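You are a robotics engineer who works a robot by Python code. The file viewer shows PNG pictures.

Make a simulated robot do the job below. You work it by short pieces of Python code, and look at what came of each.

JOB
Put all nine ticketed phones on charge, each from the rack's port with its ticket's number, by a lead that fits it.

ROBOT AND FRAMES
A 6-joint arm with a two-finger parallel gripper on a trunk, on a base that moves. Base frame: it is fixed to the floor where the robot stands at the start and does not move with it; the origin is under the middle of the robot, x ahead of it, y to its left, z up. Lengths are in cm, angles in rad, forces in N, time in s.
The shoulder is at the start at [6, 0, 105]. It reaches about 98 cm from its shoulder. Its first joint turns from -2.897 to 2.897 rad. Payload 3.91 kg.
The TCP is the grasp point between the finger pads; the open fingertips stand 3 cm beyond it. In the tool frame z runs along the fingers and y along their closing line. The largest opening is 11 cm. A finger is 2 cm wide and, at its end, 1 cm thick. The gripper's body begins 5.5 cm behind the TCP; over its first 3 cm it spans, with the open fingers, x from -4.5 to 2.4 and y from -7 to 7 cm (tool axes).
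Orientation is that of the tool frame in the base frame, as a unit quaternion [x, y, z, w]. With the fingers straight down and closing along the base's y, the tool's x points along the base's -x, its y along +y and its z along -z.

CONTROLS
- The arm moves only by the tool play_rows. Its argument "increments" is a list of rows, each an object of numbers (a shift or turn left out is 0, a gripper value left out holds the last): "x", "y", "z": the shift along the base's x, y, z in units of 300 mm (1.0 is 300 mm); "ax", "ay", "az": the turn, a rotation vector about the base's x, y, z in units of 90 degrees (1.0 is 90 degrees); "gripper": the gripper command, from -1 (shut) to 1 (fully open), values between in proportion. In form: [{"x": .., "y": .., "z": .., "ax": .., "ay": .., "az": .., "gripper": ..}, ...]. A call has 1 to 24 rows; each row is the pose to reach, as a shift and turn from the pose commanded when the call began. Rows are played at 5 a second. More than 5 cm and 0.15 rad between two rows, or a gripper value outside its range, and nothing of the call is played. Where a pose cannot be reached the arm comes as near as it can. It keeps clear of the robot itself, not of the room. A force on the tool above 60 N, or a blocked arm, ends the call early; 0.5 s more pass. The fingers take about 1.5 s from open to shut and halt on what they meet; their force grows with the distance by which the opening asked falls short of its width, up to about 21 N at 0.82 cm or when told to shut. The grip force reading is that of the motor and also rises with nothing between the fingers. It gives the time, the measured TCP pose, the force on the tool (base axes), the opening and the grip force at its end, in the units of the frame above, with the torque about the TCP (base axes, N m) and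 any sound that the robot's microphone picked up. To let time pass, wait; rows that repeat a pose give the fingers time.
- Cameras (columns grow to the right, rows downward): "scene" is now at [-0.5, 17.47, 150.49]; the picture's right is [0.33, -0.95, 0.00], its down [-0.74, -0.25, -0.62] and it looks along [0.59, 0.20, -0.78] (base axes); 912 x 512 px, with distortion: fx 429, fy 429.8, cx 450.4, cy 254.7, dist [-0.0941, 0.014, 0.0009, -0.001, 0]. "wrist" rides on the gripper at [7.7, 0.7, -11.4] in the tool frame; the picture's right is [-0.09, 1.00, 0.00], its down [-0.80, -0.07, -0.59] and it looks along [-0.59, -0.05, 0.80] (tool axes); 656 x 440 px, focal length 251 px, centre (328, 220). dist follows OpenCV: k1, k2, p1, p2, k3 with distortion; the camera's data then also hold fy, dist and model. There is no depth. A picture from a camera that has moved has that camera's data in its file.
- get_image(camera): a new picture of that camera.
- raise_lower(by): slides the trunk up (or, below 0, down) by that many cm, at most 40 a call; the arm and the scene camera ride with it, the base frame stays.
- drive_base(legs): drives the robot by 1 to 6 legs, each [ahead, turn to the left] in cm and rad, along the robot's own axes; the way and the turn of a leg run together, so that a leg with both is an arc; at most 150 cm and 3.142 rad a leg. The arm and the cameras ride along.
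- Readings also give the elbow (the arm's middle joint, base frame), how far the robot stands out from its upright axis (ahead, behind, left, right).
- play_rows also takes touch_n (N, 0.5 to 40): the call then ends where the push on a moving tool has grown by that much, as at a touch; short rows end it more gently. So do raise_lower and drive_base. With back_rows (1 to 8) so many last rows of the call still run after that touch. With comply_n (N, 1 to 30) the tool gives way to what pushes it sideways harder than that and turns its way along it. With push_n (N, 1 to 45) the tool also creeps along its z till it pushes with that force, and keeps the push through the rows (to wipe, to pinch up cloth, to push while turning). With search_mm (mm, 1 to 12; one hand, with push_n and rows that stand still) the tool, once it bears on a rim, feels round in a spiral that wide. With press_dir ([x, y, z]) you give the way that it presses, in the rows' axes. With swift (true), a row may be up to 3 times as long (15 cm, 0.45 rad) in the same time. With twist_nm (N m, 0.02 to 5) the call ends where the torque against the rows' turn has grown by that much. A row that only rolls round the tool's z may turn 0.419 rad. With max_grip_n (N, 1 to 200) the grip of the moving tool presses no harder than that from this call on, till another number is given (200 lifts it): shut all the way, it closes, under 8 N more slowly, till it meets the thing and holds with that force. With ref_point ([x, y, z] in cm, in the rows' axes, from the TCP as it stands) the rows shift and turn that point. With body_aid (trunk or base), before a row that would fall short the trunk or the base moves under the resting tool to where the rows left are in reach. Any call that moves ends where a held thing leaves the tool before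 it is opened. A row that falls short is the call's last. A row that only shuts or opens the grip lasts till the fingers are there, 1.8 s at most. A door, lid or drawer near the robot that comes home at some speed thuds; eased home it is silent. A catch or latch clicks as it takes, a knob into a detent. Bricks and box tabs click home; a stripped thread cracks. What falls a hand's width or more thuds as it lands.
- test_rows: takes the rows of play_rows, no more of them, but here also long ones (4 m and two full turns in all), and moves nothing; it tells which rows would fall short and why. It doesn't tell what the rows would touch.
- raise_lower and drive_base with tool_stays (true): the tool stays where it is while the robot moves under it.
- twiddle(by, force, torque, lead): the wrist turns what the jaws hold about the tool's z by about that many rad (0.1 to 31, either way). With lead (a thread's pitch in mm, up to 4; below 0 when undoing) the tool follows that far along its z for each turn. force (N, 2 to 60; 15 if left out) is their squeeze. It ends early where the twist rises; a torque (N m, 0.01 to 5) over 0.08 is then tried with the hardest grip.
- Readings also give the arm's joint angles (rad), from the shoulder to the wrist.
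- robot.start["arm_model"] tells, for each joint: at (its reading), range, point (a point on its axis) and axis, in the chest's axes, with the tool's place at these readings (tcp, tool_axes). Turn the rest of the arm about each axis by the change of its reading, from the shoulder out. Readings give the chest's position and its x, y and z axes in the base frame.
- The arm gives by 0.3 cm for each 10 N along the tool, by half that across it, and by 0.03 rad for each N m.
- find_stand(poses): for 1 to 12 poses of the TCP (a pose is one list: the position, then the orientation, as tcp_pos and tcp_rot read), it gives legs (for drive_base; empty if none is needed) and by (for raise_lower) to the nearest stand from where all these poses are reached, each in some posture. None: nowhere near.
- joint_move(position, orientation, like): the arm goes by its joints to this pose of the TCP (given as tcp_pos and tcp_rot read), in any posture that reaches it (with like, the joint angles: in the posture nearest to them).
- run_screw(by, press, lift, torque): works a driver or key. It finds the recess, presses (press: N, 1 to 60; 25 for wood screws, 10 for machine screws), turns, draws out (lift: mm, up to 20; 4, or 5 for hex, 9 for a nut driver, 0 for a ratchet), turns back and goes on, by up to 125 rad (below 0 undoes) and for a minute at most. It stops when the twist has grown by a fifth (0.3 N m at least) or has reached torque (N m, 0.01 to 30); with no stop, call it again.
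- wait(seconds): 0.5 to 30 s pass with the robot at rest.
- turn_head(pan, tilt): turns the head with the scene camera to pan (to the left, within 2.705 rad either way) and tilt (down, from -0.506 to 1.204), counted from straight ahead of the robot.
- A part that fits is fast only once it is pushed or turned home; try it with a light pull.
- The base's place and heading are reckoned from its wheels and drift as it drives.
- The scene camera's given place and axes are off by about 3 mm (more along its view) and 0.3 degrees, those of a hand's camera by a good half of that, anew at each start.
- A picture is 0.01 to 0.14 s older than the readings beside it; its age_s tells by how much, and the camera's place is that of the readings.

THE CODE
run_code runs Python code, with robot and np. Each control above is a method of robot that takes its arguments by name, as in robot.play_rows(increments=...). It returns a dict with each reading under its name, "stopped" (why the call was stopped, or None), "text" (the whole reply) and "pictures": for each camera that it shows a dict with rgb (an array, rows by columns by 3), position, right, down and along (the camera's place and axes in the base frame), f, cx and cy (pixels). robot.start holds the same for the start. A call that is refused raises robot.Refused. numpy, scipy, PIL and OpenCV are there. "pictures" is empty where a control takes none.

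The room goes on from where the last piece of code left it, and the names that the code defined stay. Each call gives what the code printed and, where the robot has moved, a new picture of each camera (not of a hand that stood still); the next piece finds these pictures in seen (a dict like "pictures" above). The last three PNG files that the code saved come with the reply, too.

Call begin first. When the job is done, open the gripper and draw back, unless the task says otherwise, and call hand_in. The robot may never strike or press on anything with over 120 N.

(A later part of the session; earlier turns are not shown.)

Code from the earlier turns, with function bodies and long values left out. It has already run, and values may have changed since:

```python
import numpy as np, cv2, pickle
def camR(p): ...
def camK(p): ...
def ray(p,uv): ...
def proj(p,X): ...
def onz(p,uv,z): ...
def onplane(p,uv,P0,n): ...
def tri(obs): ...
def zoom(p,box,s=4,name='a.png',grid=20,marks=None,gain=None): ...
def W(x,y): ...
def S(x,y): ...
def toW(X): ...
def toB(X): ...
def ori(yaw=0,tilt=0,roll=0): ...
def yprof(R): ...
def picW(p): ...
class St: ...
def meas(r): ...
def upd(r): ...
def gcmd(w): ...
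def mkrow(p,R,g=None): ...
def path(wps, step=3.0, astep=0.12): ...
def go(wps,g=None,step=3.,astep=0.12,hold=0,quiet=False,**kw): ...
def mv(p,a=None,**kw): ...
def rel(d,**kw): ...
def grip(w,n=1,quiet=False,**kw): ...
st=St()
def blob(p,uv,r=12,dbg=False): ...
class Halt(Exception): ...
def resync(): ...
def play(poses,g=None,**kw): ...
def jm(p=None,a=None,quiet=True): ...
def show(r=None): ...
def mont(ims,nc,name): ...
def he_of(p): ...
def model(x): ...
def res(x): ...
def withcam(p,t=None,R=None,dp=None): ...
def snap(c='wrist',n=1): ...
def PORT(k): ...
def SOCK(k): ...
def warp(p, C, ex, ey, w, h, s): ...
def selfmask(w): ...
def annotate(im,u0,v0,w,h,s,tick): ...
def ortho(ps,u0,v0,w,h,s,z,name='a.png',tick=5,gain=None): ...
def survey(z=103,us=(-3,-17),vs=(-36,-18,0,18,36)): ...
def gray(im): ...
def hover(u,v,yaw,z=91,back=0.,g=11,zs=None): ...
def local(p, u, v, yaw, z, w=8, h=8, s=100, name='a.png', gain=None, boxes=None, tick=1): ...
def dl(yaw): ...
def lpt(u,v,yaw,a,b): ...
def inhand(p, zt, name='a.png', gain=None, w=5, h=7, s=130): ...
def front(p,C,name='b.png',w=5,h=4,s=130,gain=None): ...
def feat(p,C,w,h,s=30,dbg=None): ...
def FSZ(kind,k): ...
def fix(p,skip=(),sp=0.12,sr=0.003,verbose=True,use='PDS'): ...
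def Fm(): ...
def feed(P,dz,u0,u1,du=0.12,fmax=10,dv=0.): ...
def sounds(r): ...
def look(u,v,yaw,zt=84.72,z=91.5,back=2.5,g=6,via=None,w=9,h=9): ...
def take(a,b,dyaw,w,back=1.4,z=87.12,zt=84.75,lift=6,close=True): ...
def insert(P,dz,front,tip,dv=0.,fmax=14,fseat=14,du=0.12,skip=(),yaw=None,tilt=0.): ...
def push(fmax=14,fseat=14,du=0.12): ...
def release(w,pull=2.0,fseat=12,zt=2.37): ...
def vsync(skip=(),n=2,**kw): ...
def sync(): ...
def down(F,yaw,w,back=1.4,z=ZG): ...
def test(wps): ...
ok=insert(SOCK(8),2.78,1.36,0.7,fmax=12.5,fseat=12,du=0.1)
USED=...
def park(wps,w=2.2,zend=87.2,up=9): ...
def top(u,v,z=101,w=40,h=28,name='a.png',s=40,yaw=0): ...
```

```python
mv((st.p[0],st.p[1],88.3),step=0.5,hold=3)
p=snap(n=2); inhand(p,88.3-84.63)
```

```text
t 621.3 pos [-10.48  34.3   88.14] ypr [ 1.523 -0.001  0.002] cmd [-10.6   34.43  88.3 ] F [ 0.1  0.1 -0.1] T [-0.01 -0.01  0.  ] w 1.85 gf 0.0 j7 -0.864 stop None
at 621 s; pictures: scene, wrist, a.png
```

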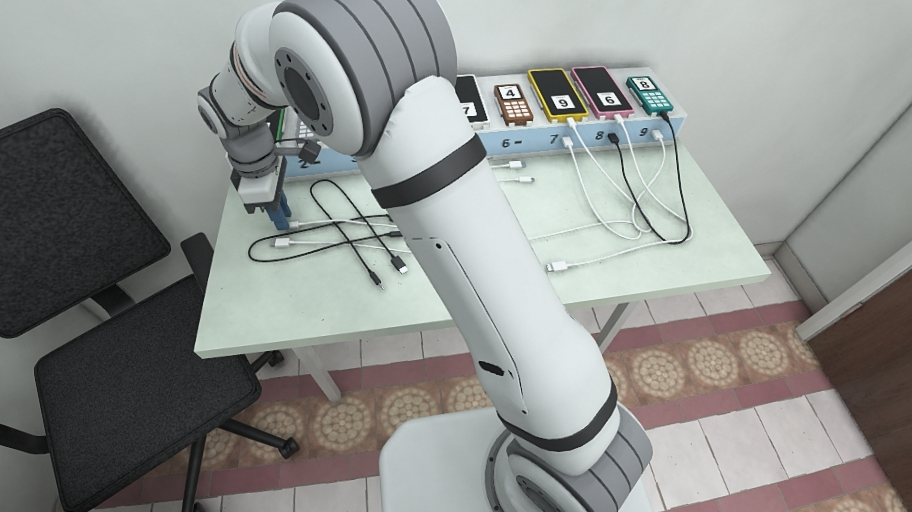

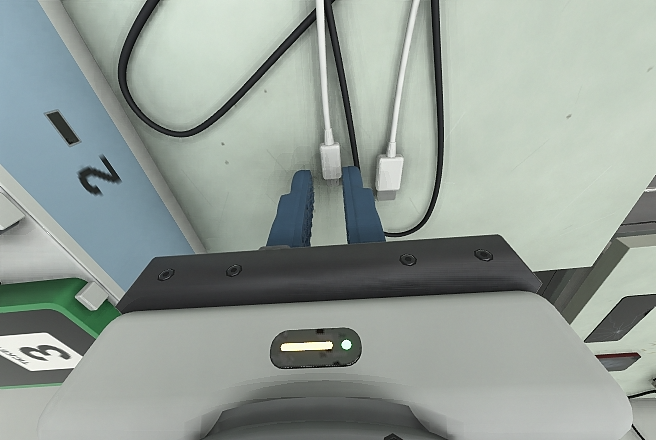

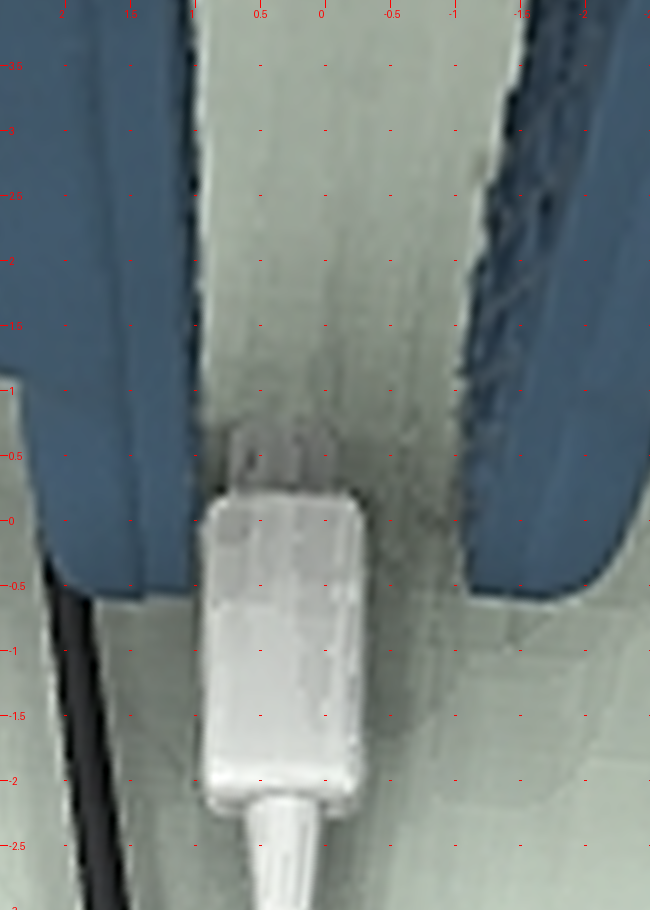

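```python
d,l=dl(1.52); rel(0.18*l+0.1*d,quiet=True,hold=2)
r=mv((st.p[0],st.p[1],87.3),step=0.2,touch_n=3,hold=1)
if st.mp[2]<87.5:
    grip(0,quiet=True); r=grip(0,n=2)
    if 1.0<r['grip_width']<1.3:
        rel((0,0,4),step=1,quiet=True)
        park([((-17,33,91),(2.0,0,0)),((-24.5,29,90),(2.5,0,0))],zend=87.35)
        sync(); p=top(-15,27)
```

```text
t 623.7 pos [-10.85  34.36  87.31] ypr [ 1.523 -0.001  0.002] cmd [-10.85  34.36  87.31] F [-0.2 -0.1  0.9] T [0.   0.02 0.  ] w 1.85 gf 0.2 j7 -0.86 stop stopped in row 6: the force on the tool changed by as much as was asked; the commanded pose now lies on the row's line, as far along as the tool got
    stopped in row 6: the force on the tool changed by as much as was asked; the commanded pose now lies on the row's line, as far along as the tool got
t 625.0 pos [-10.86  34.37  87.31] ypr [ 1.523 -0.001  0.002] cmd [-10.85  34.36  87.31] F [-0.5  0.5  0.4] T [0.01 0.02 0.02] w 1.14 gf 21.1 j7 -0.86 stop None
t 631.6 pos [-24.51  29.22  87.42] ypr [ 2.5    0.002 -0.002] cmd [-24.5   29.    87.35] F [-0.  -0.   0.3] T [ 0.02 -0.02  0.01] w 1.14 gf 21.3 j7 -1.745 stop None
at 641 s; pictures: scene, wrist, a.png
```

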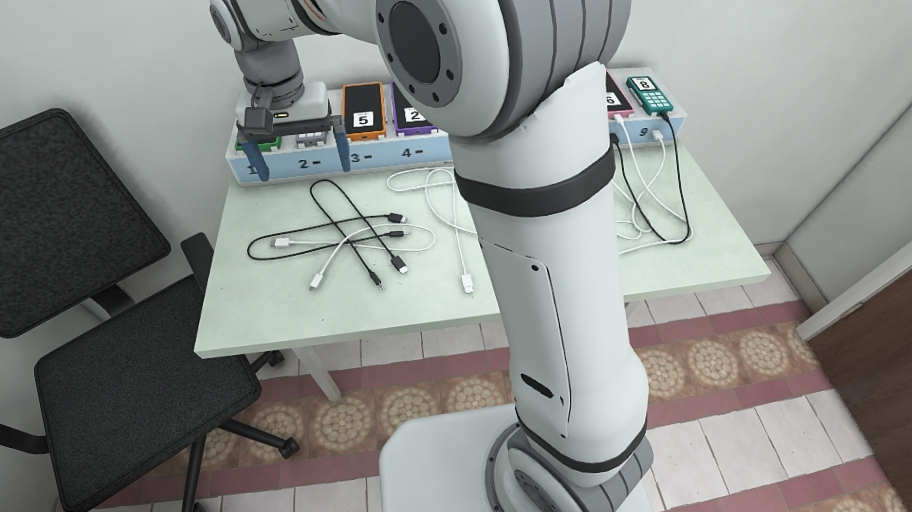

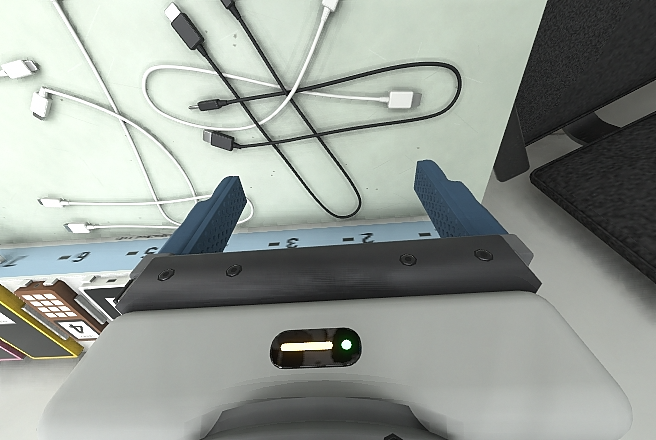

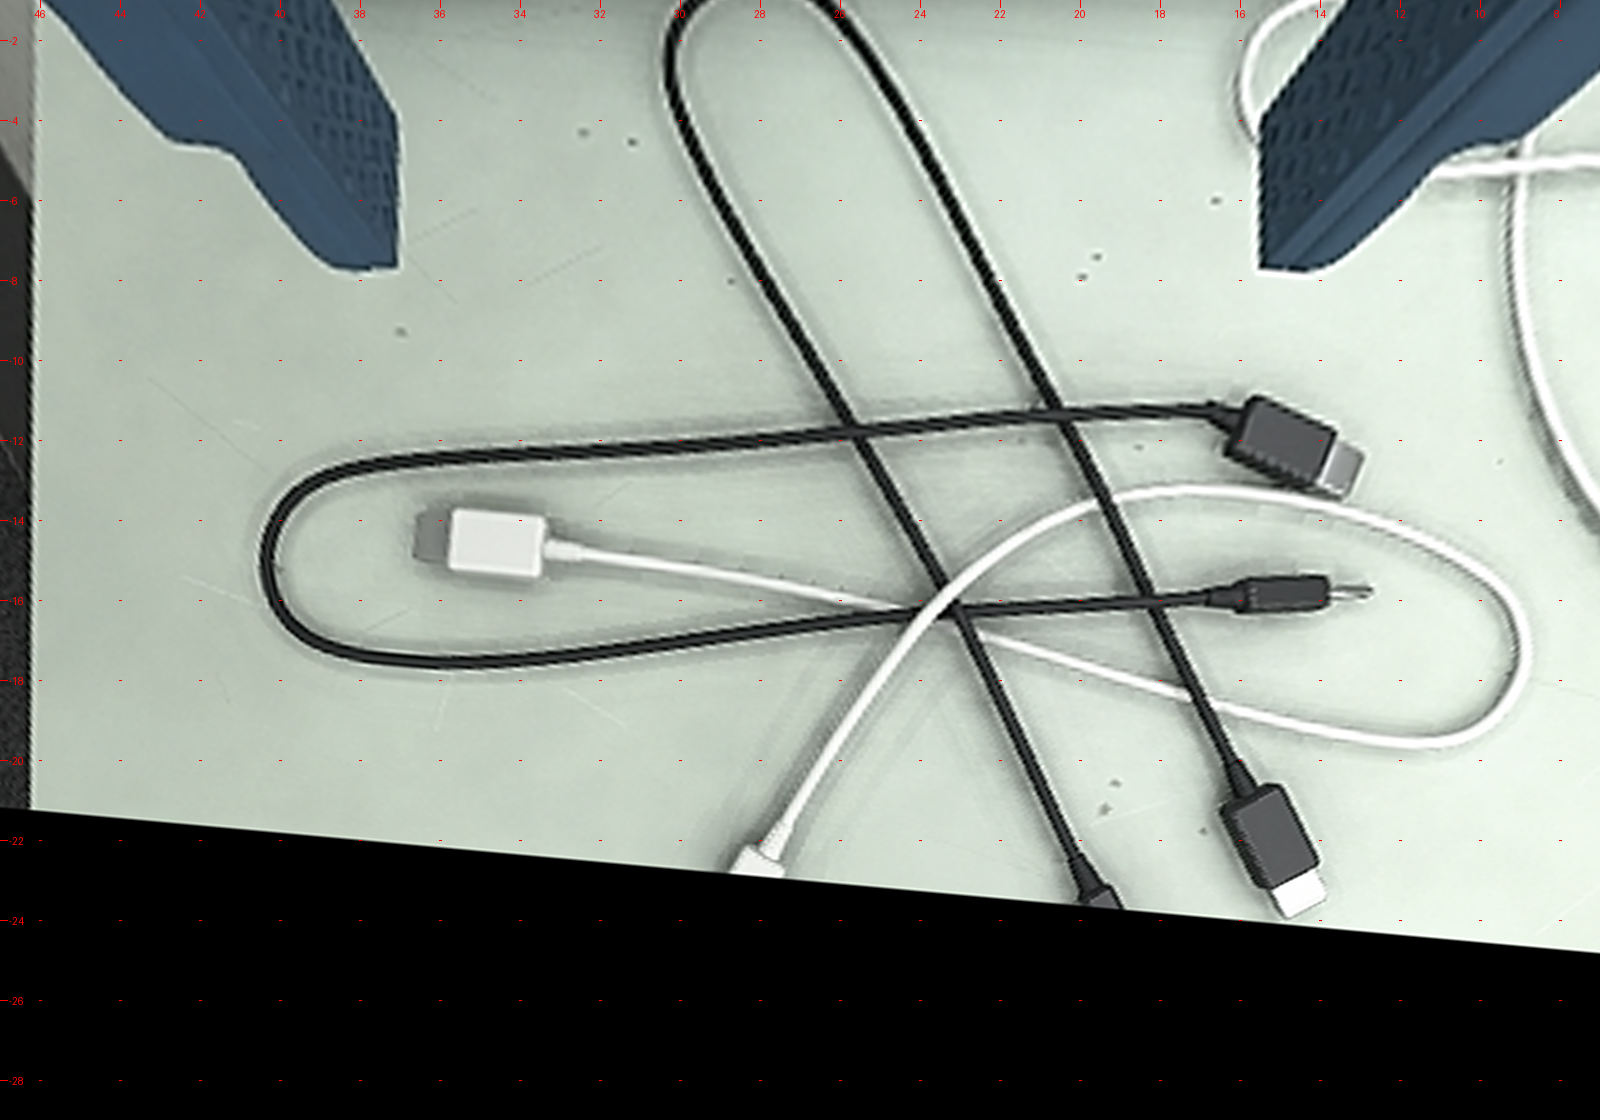

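```python
p=look(-12.0,15.0,-2.05,g=5,via=[((-13,17,101),(-1.2,0,0))],back=2.5)
```

```text
at 646 s; pictures: scene, wrist, a.png
```

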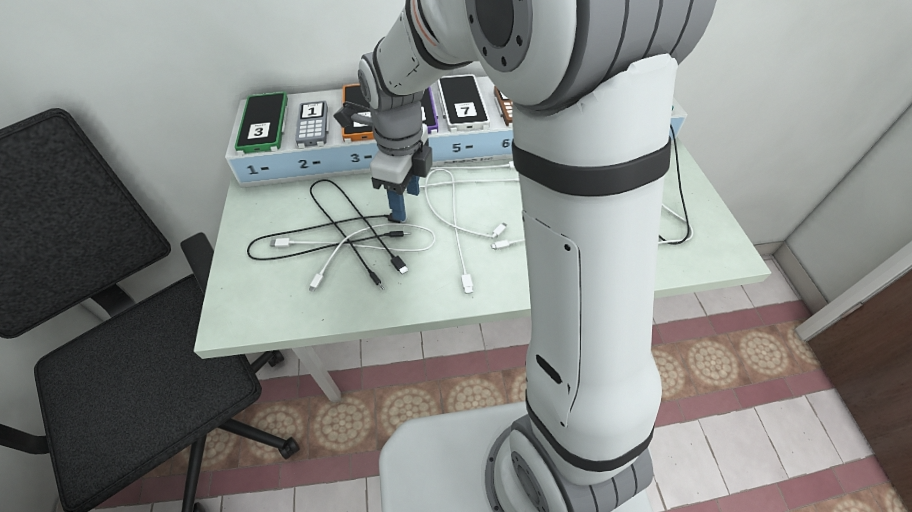

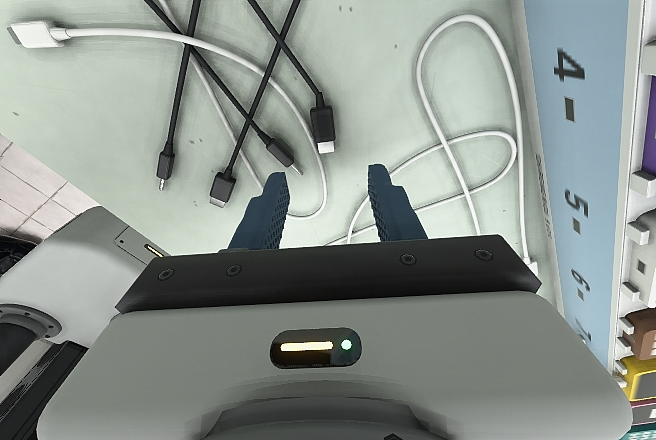

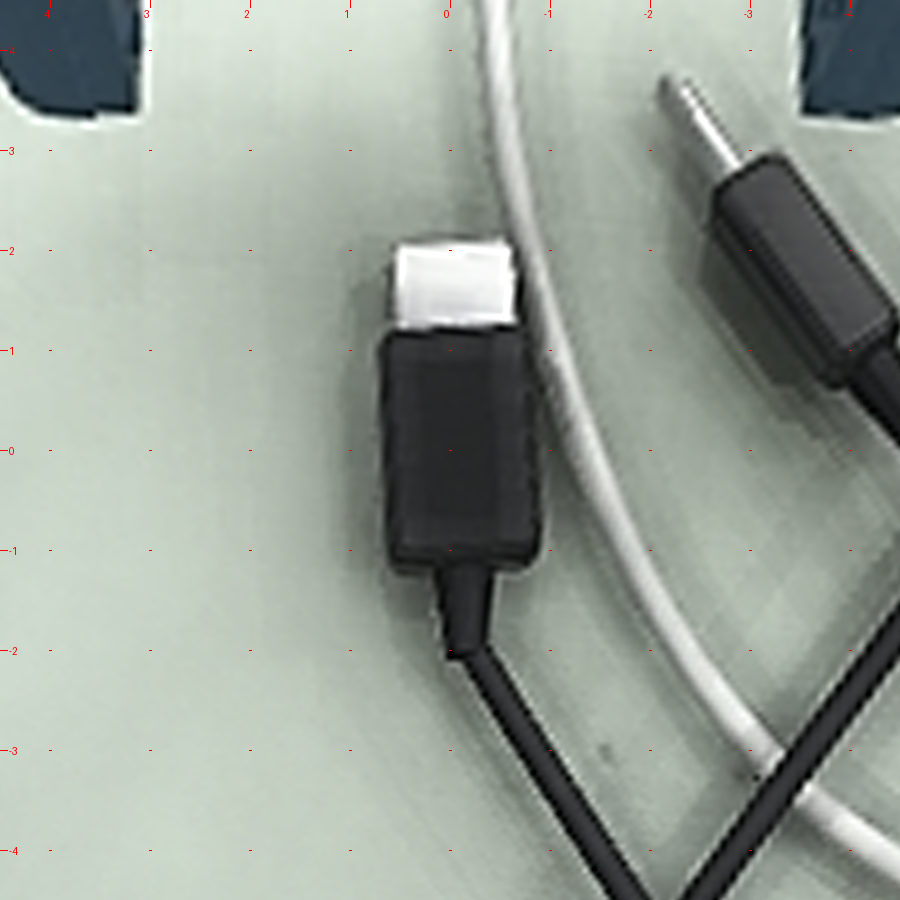

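```python
u,v,yaw=st.look; F=lpt(u,v,yaw,1.23,-0.07)
d,l=dl(yaw+0.04); P=np.array([F[0],F[1],0])-1.4*d
mv(P+[0,0,90],(yaw+0.04,0,0),g=2.5,hold=4,quiet=True)
r=mv(P+[0,0,87.42],step=0.3,touch_n=3,hold=1)
if st.mp[2]<87.6:
    grip(0,quiet=True); r=grip(0,n=2)
    if 1.35<r['grip_width']<1.65:
        rel((0,0,2),step=1,quiet=True)
        park([((-8.8,15.6,89.4),(-1.45,0,0))],w=2.6,zend=87.45,up=4)
        sync(); p=look(-8.8,15.4,-1.45,g=5,back=2)
```

```text
t 649.6 pos [-12.    15.17  87.26] ypr [-2.009  0.     0.003] cmd [-12.03  15.21  87.42] F [ 0.1 -0.6  1.2] T [-0.    0.01  0.02] w 2.46 gf 0.1 j7 2.363 stop None
t 650.8 pos [-12.03  15.4   87.39] ypr [-2.009  0.002  0.001] cmd [-12.03  15.21  87.42] F [-0.4  0.4  0.4] T [-0.    0.01 -0.01] w 1.51 gf 20.5 j7 2.363 stop None
t 655.0 pos [-8.9  15.71 87.5 ] ypr [-1.45   0.001 -0.002] cmd [-8.8  15.6  87.45] F [-0.3  0.1 -0.1] T [ 0.03  0.   -0.02] w 1.51 gf 21.3 j7 1.787 stop None
at 659 s; pictures: scene, wrist, a.png
```

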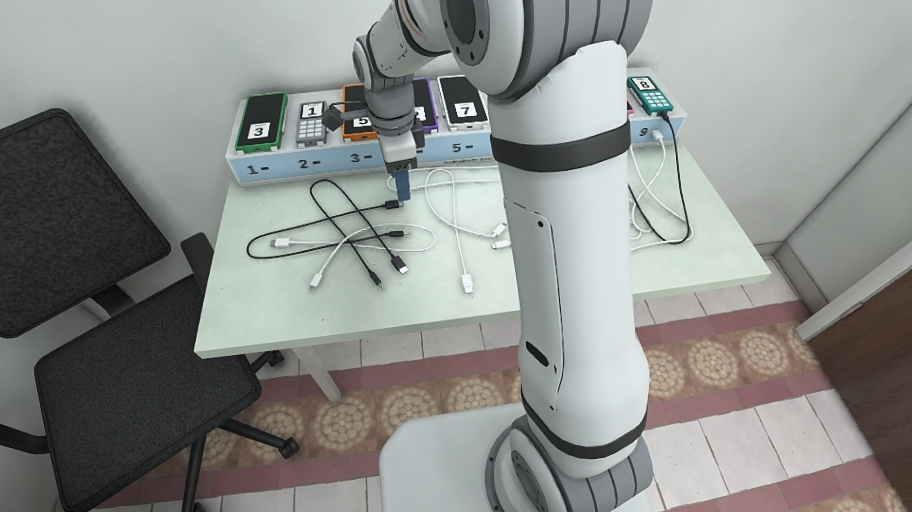

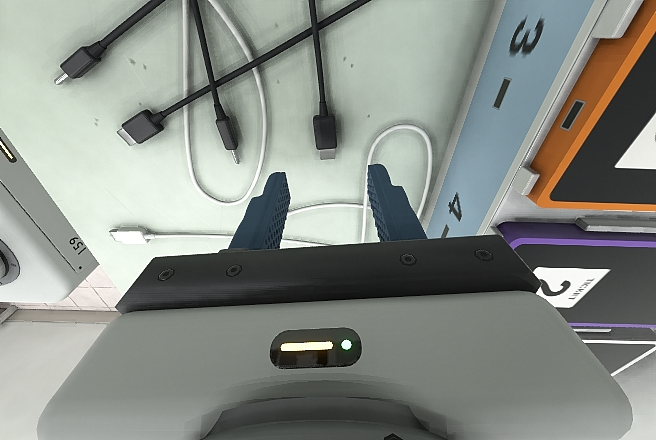

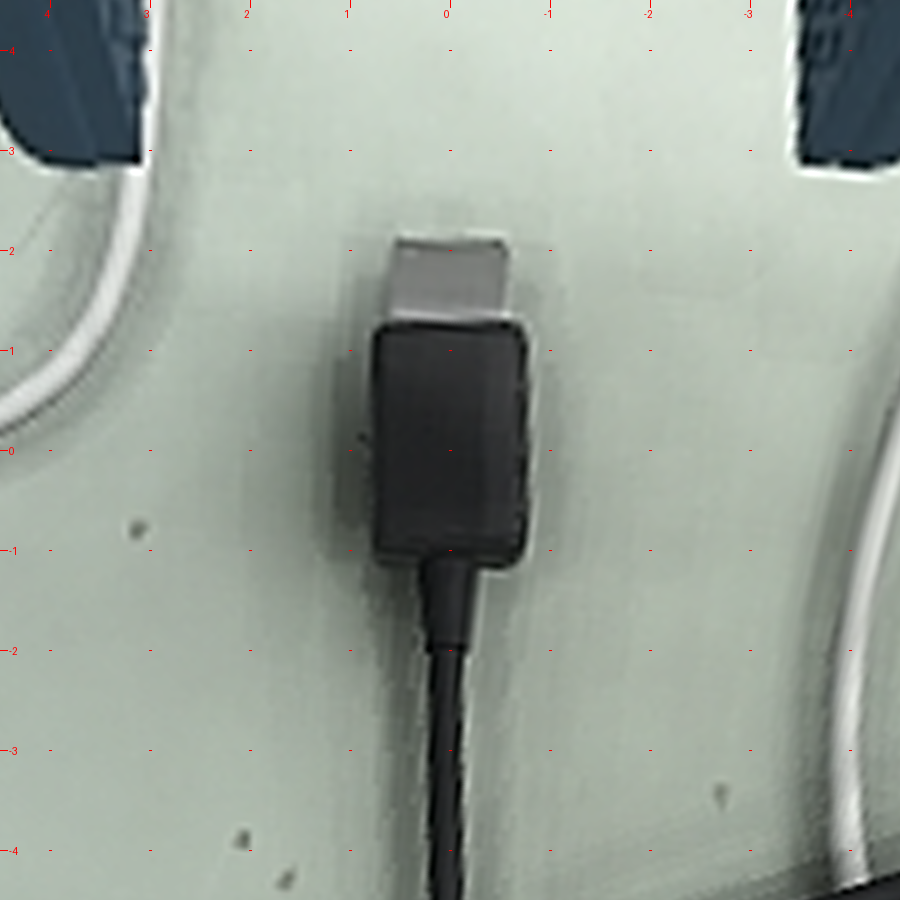

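```python
take(1.31,0.0,-0.01,2.7)
go([((-8,18,98),(-1.2,0,0)),((-5,28,102),(-0.4,0,0)),((-4.3,36,101),(0.1,0,0)),((-4.3,38,92),(0,0,0))],step=1.3,astep=0.08,hold=2)
p=snap(n=2); inhand(p,2.37,'b.png')
```

```text
t 664.1 pos [-8.78 15.47 87.1 ] ypr [-1.458  0.002 -0.004] cmd [-8.8  15.49 87.12] F [ 0.5 -0.2 -0.1] T [-0.   -0.06 -0.01] w 2.73 gf 0.1 j7 1.794 stop None
t 665.4 pos [-8.76 15.47 87.08] ypr [-1.458  0.002 -0.004] cmd [-8.8  15.49 87.12] F [-0.  -0.2 -0.1] T [-0.02 -0.02  0.03] w 1.5 gf 21.6 j7 1.794 stop None
t 667.1 pos [-8.84 15.45 93.12] ypr [-1.458  0.002 -0.004] cmd [-8.8  15.49 93.12] F [-0.3 -0.1  0. ] T [0.03 0.02 0.04] w 1.5 gf 21.1 j7 1.794 stop None
t 674.1 pos [-4.36 38.02 91.96] ypr [-0.001 -0.003  0.003] cmd [-4.3 38.  92. ] F [0.1 0.2 0. ] T [0.06 0.01 0.  ] w 1.5 gf 21.8 j7 0.644 stop None
at 674 s; pictures: scene, wrist, a.png, b.png
```

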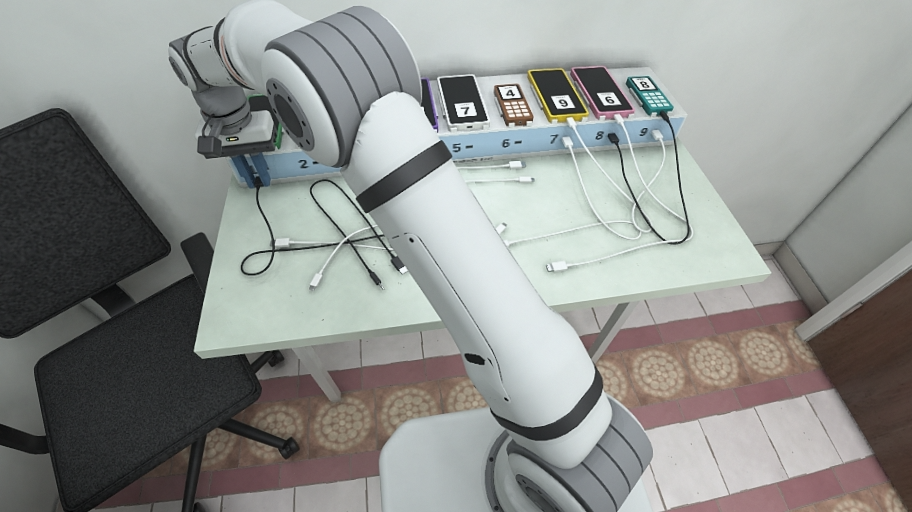

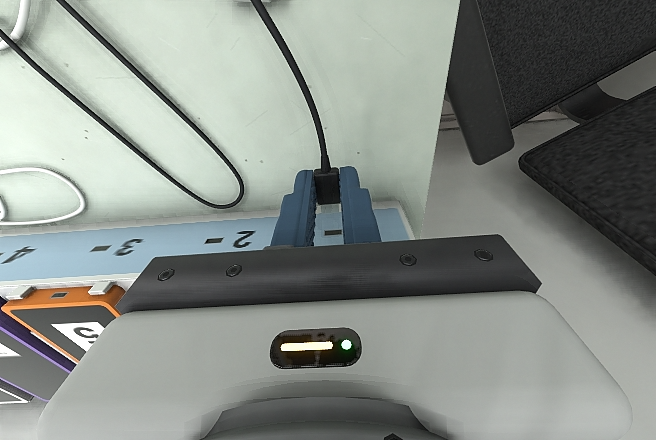

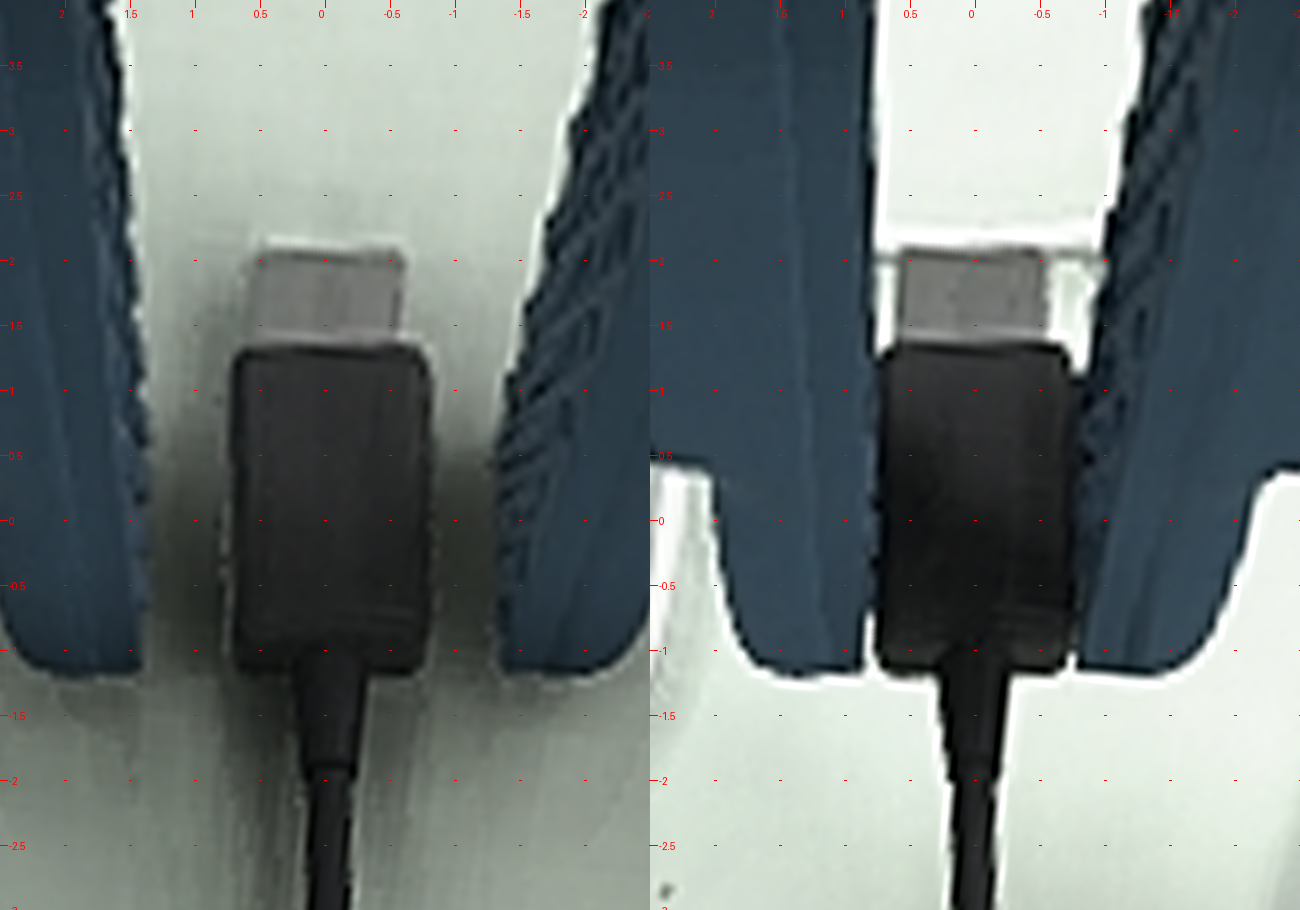

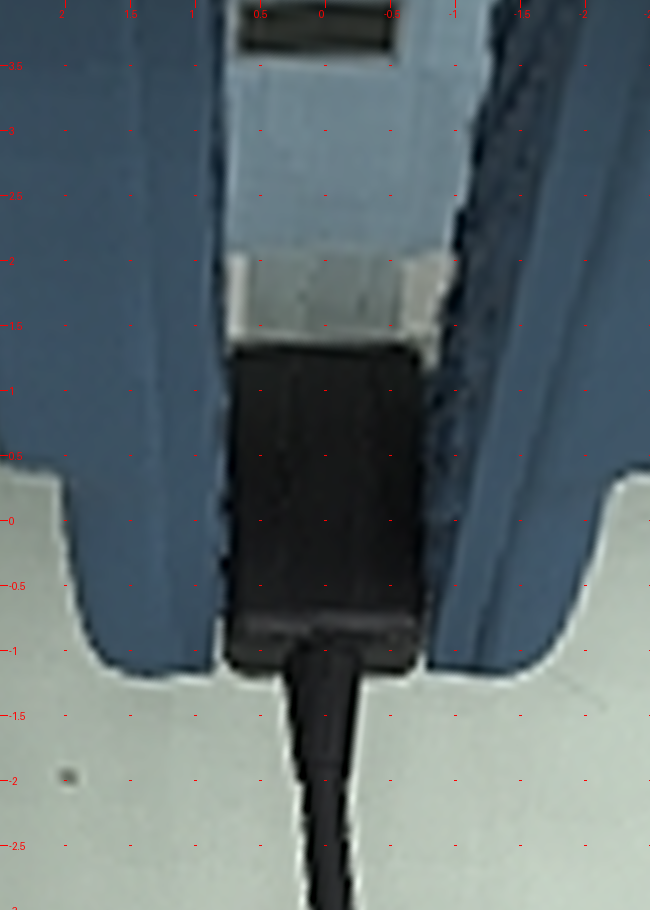

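```python
ok=insert(PORT(1),2.67,1.45,0.95,fseat=13,tilt=0.03)
if ok and release(2.7):
    USED+=[('P',1)]; sync()
    ps=survey(us=(-5,-21),vs=(0,18,36))
    ortho(ps,-15.5,19,56,38,28,84.5,'a.png')
else: inhand(snap(n=2),2.37,'b.png')
```

```text
fix [ 0.01   0.027 -0.046] [-0.001  0.     0.002] P1(0.0,-0.2) P2(0.3,0.1) D2(-0.4,0.1)
fix [ 0.023 -0.061  0.034] [-0.003 -0.001  0.002] P1(-0.0,-0.0) P2(0.3,-0.0) D2(-0.4,-0.0) P3(0.3,0.1) D3(-0.6,0.1)
gap 1.08 meas 1.14 F [-0.3  0.   0.1] dv 0.00 dz 2.67 w 1.5
gap 0.96 meas 1.01 F [ 0.1  0.  -0.1] dv 0.00 dz 2.67 w 1.5
gap 0.84 meas 0.86 F [-0.5 -0.2 -0.9] dv 0.00 dz 2.67 w 1.5
gap 0.72 meas 0.83 F [-1.5  0.1 -2.2] dv 0.00 dz 2.65 w 1.5
gap 0.60 meas 0.77 F [-2.7  0.1 -2. ] dv 0.00 dz 2.61 w 1.5
gap 0.48 meas 0.66 F [-4.3 -1.1 -2.2] dv 0.00 dz 2.58 w 1.5
gap 0.36 meas 0.64 F [-5.9  0.2 -0.3] dv -0.01 dz 2.54 w 1.5
gap 0.24 meas 0.54 F [-6.6 -0.2 -1.2] dv -0.01 dz 2.54 w 1.5
gap 0.12 meas 0.48 F [-8.8 -0.1 -1.1] dv -0.01 dz 2.52 w 1.5
gap -0.00 meas 0.37 F [-10.   -0.3  -0.8] dv -0.01 dz 2.50 w 1.5
gap -0.12 meas 0.18 F [-9.5 -1.5  1.2] dv -0.01 dz 2.48 w 1.5
gap -0.24 meas 0.01 F [-8.8 -0.2 -0.3] dv -0.03 dz 2.50 w 1.5
gap -0.36 meas -0.15 F [-9.1  0.1 -0.2] dv -0.03 dz 2.50 w 1.5 heard: snap
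gap -0.48 meas -0.16 F [-10.6   0.   -0.1] dv -0.03 dz 2.50 w 1.5
gap -0.60 meas -0.17 F [-13.8  -0.2   0. ] dv -0.03 dz 2.50 w 1.5
pull test held: True -0.45/-0.17/-10.9 -0.30/-0.15/-6.6 -0.15/-0.15/-3.7 -0.10/-0.14/-1.0 -0.05/-0.14/-0.3 -0.00/-0.13/1.5 0.05/-0.13/2.0 -0.05/-0.13/0.1 -0.15/-0.15/-3.1 -0.25/-0.15/-5.7 -0.35/-0.16/-7.4 -0.45/-0.17/-10.3 -0.55/-0.18/-12.8 -0.43/-0.17/-10.3 -0.31/-0.15/-5.8 -0.25/-0.15/-5.4 -0.19/-0.15/-3.2 -0.13/-0.15/-3.6 -0.07/-0.14/-0.5
t 711.3 pos [ -2.11  37.9  103.04] ypr [-0.004  0.03   0.001] cmd [ -2.08  37.98 103.  ] F [0.7 0.3 0.4] T [ 0.01 -0.01  0.04] w 2.68 gf 0.0 j7 0.635 stop None
at 722 s; pictures: scene, wrist, b.png, a.png
```

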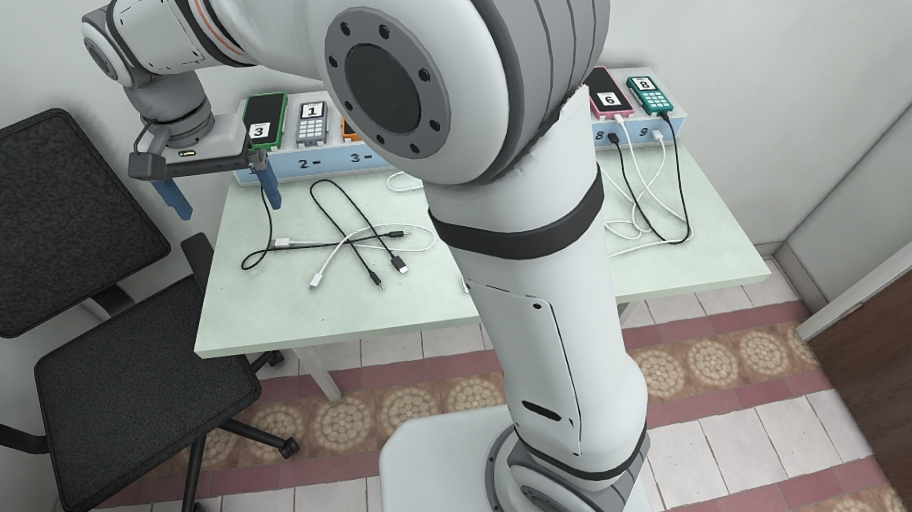

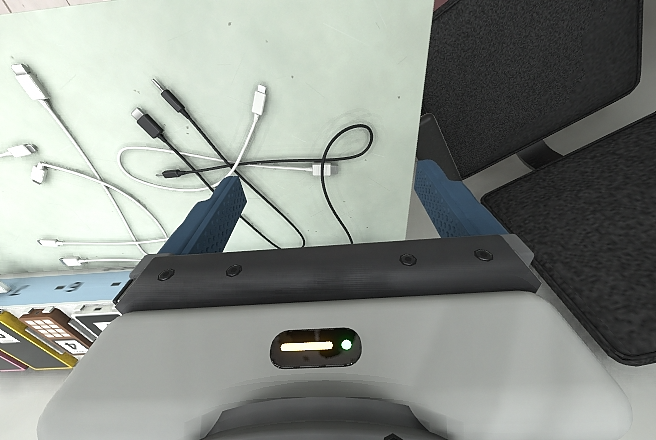

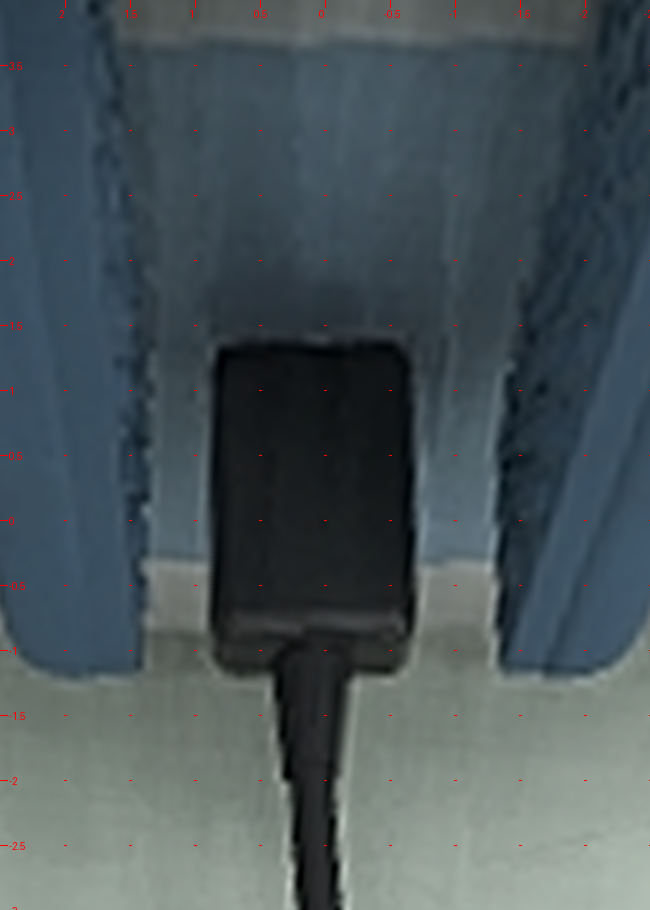

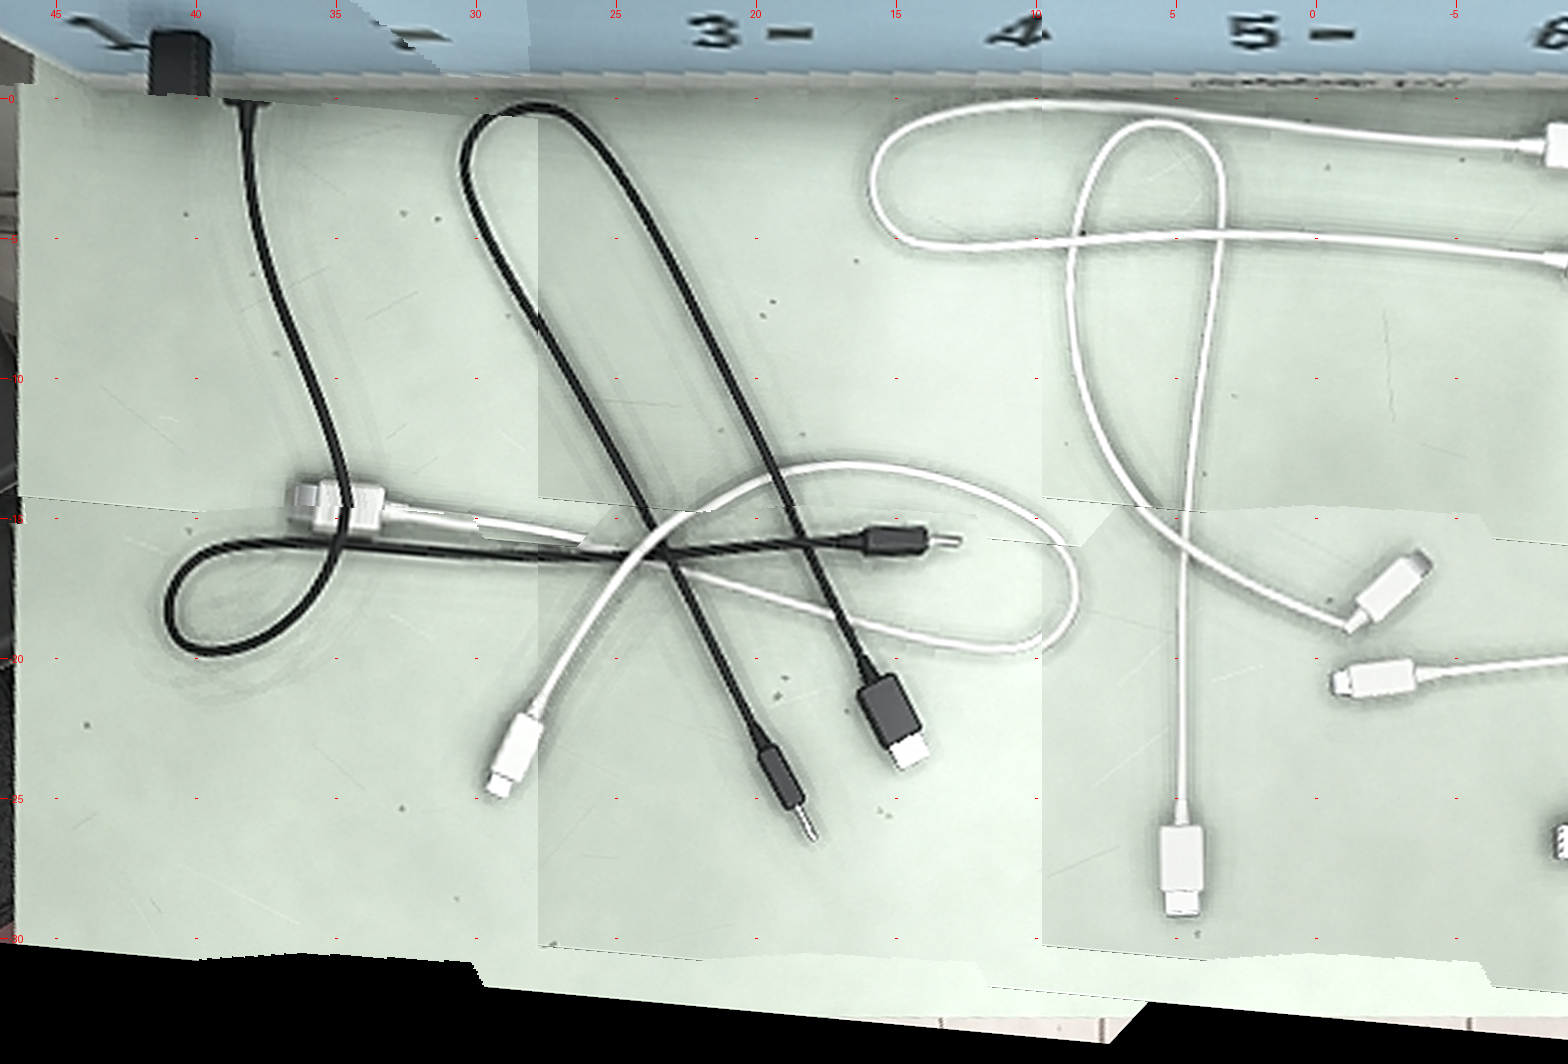

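```python
p=look(-23.2,28.5,2.68,zt=84.63,g=3,via=[((-22,30,102),(2.0,0,0))],back=2)
```

```text
at 728 s; pictures: scene, wrist, a.png
```

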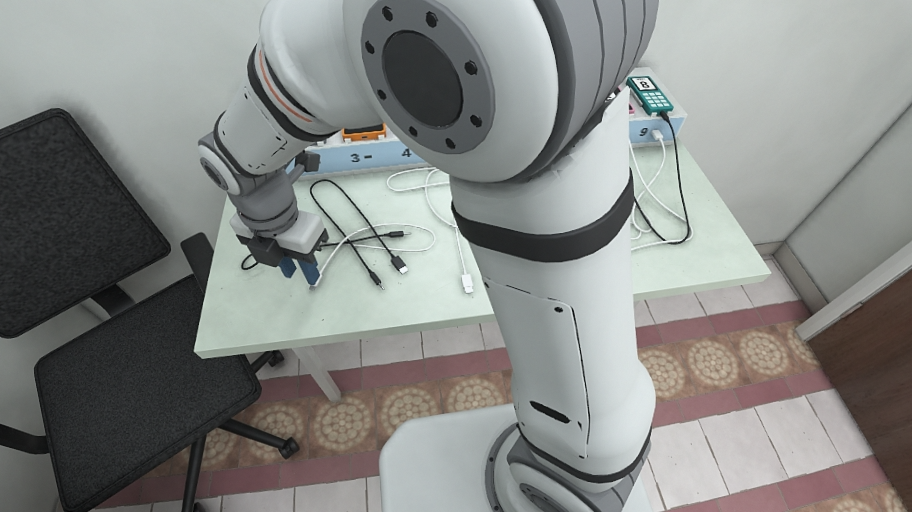

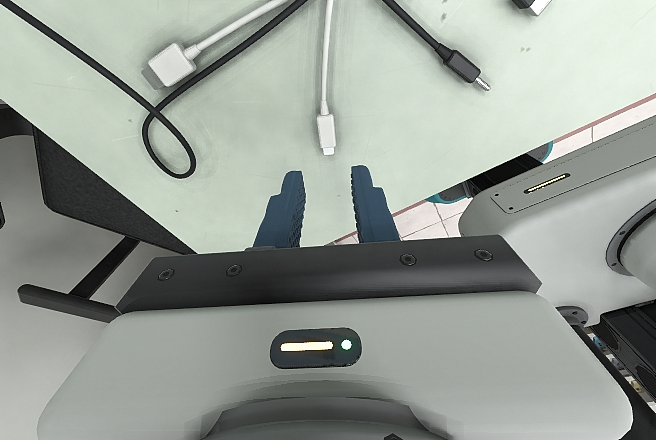

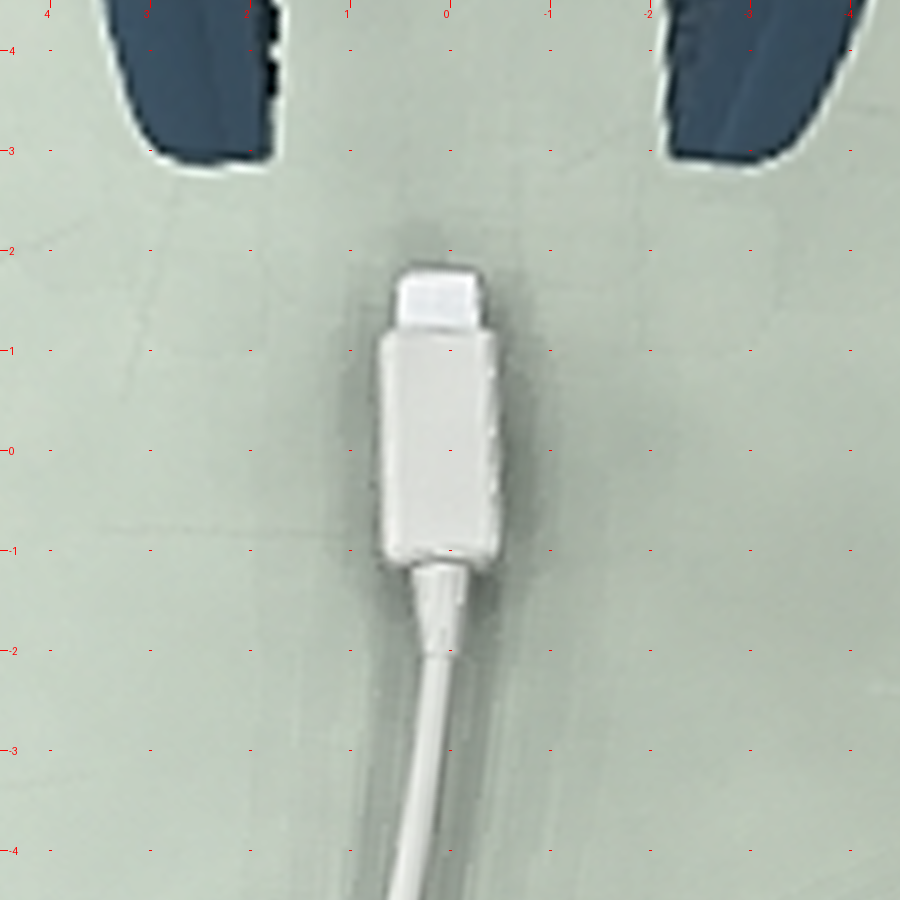

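```python
take(1.23,0.12,0.02,2.2,back=1.45,z=87.12,zt=84.63,lift=4.5)
park([((-16,31.3,91.6),(1.8,0,0)),((-9.5,30.3,91.6),(1.1,0,0)),((-5.3,26.7,90),(0.45,0,0))],w=2.0)
p=top(-14,24)
```

```text
t 732.9 pos [-23.13  28.43  87.01] ypr [2.696 0.    0.004] cmd [-23.04  28.32  87.12] F [-0.  -0.1 -0.2] T [ 0.01  0.04 -0.01] w 2.15 gf 0.1 j7 -1.97 stop None
t 734.2 pos [-23.13  28.44  86.99] ypr [2.696 0.    0.004] cmd [-23.04  28.32  87.12] F [-0.2  0.2 -0.2] T [0.   0.02 0.01] w 1.12 gf 21.1 j7 -1.969 stop None
t 735.7 pos [-23.06  28.28  91.7 ] ypr [2.696 0.    0.004] cmd [-23.04  28.32  91.62] F [0.1 0.1 0.2] T [-0.01 -0.01 -0.04] w 1.12 gf 20.8 j7 -1.97 stop None
t 744.9 pos [-5.37 26.74 87.31] ypr [ 0.455 -0.003 -0.001] cmd [-5.3 26.7 87.2] F [ 0.1  0.4 -0.3] T [-0.01  0.02 -0.02] w 1.13 gf 21.0 j7 0.047 stop None
at 750 s; pictures: scene, wrist, a.png
```

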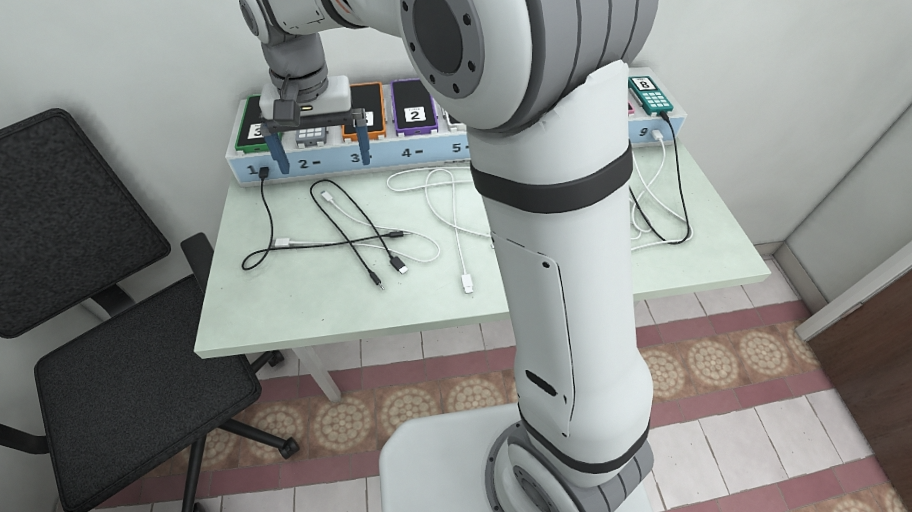

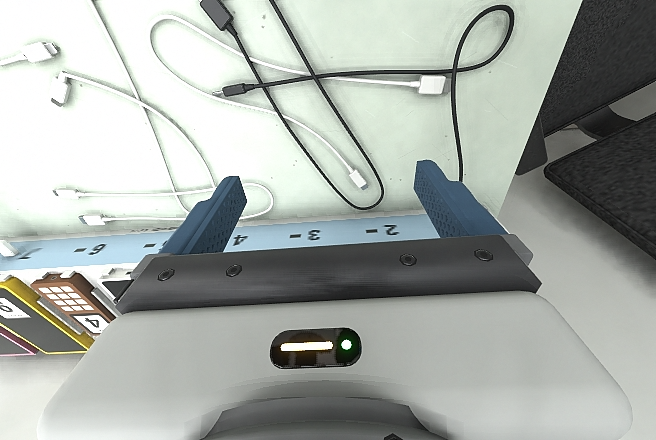

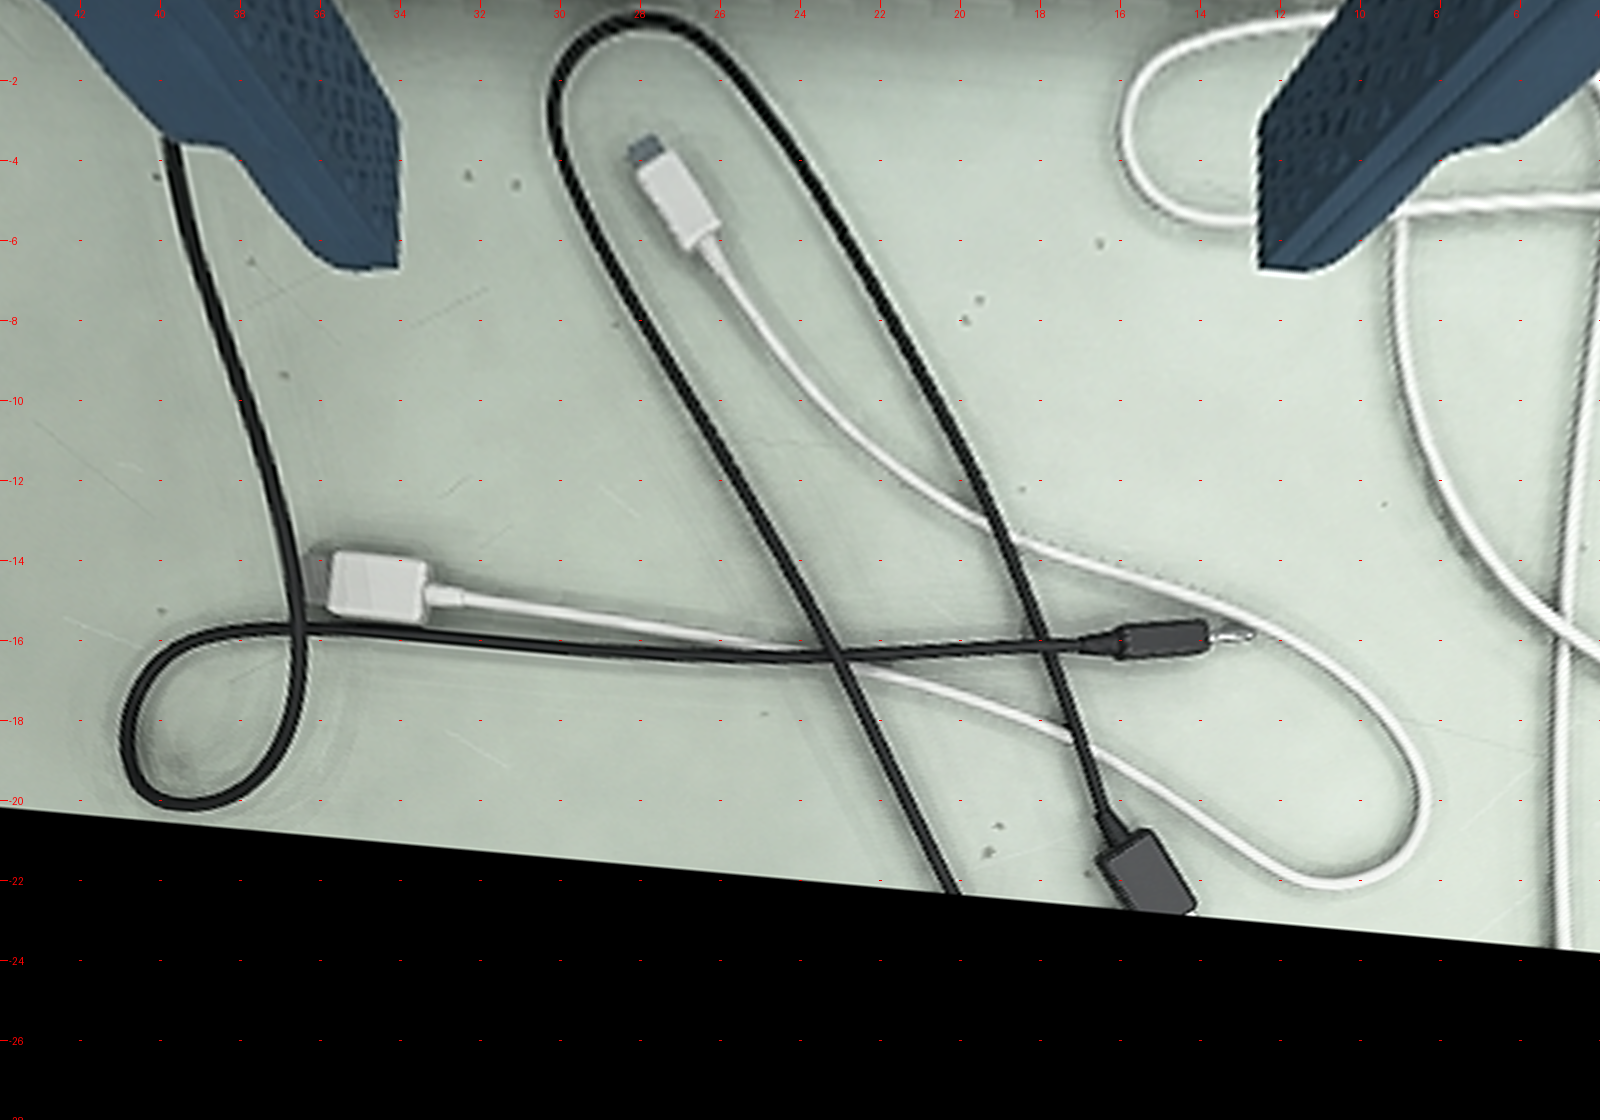

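```python
sync()
p=look(-22.0,15.2,-2.46,g=4,via=[((-20,16,101),(-1.5,0,0))],back=2)
show()
```

```text
t 756.5 pos [-23.61  13.99  91.57] ypr [-2.462 -0.002  0.001] cmd [-23.55  13.94  91.5 ] F [ 0.3 -0.1 -0.6] T [ 0.   -0.01  0.  ] w 3.96 gf 0.1 j7 2.892 stop None
at 757 s; pictures: scene, wrist, a.png
```

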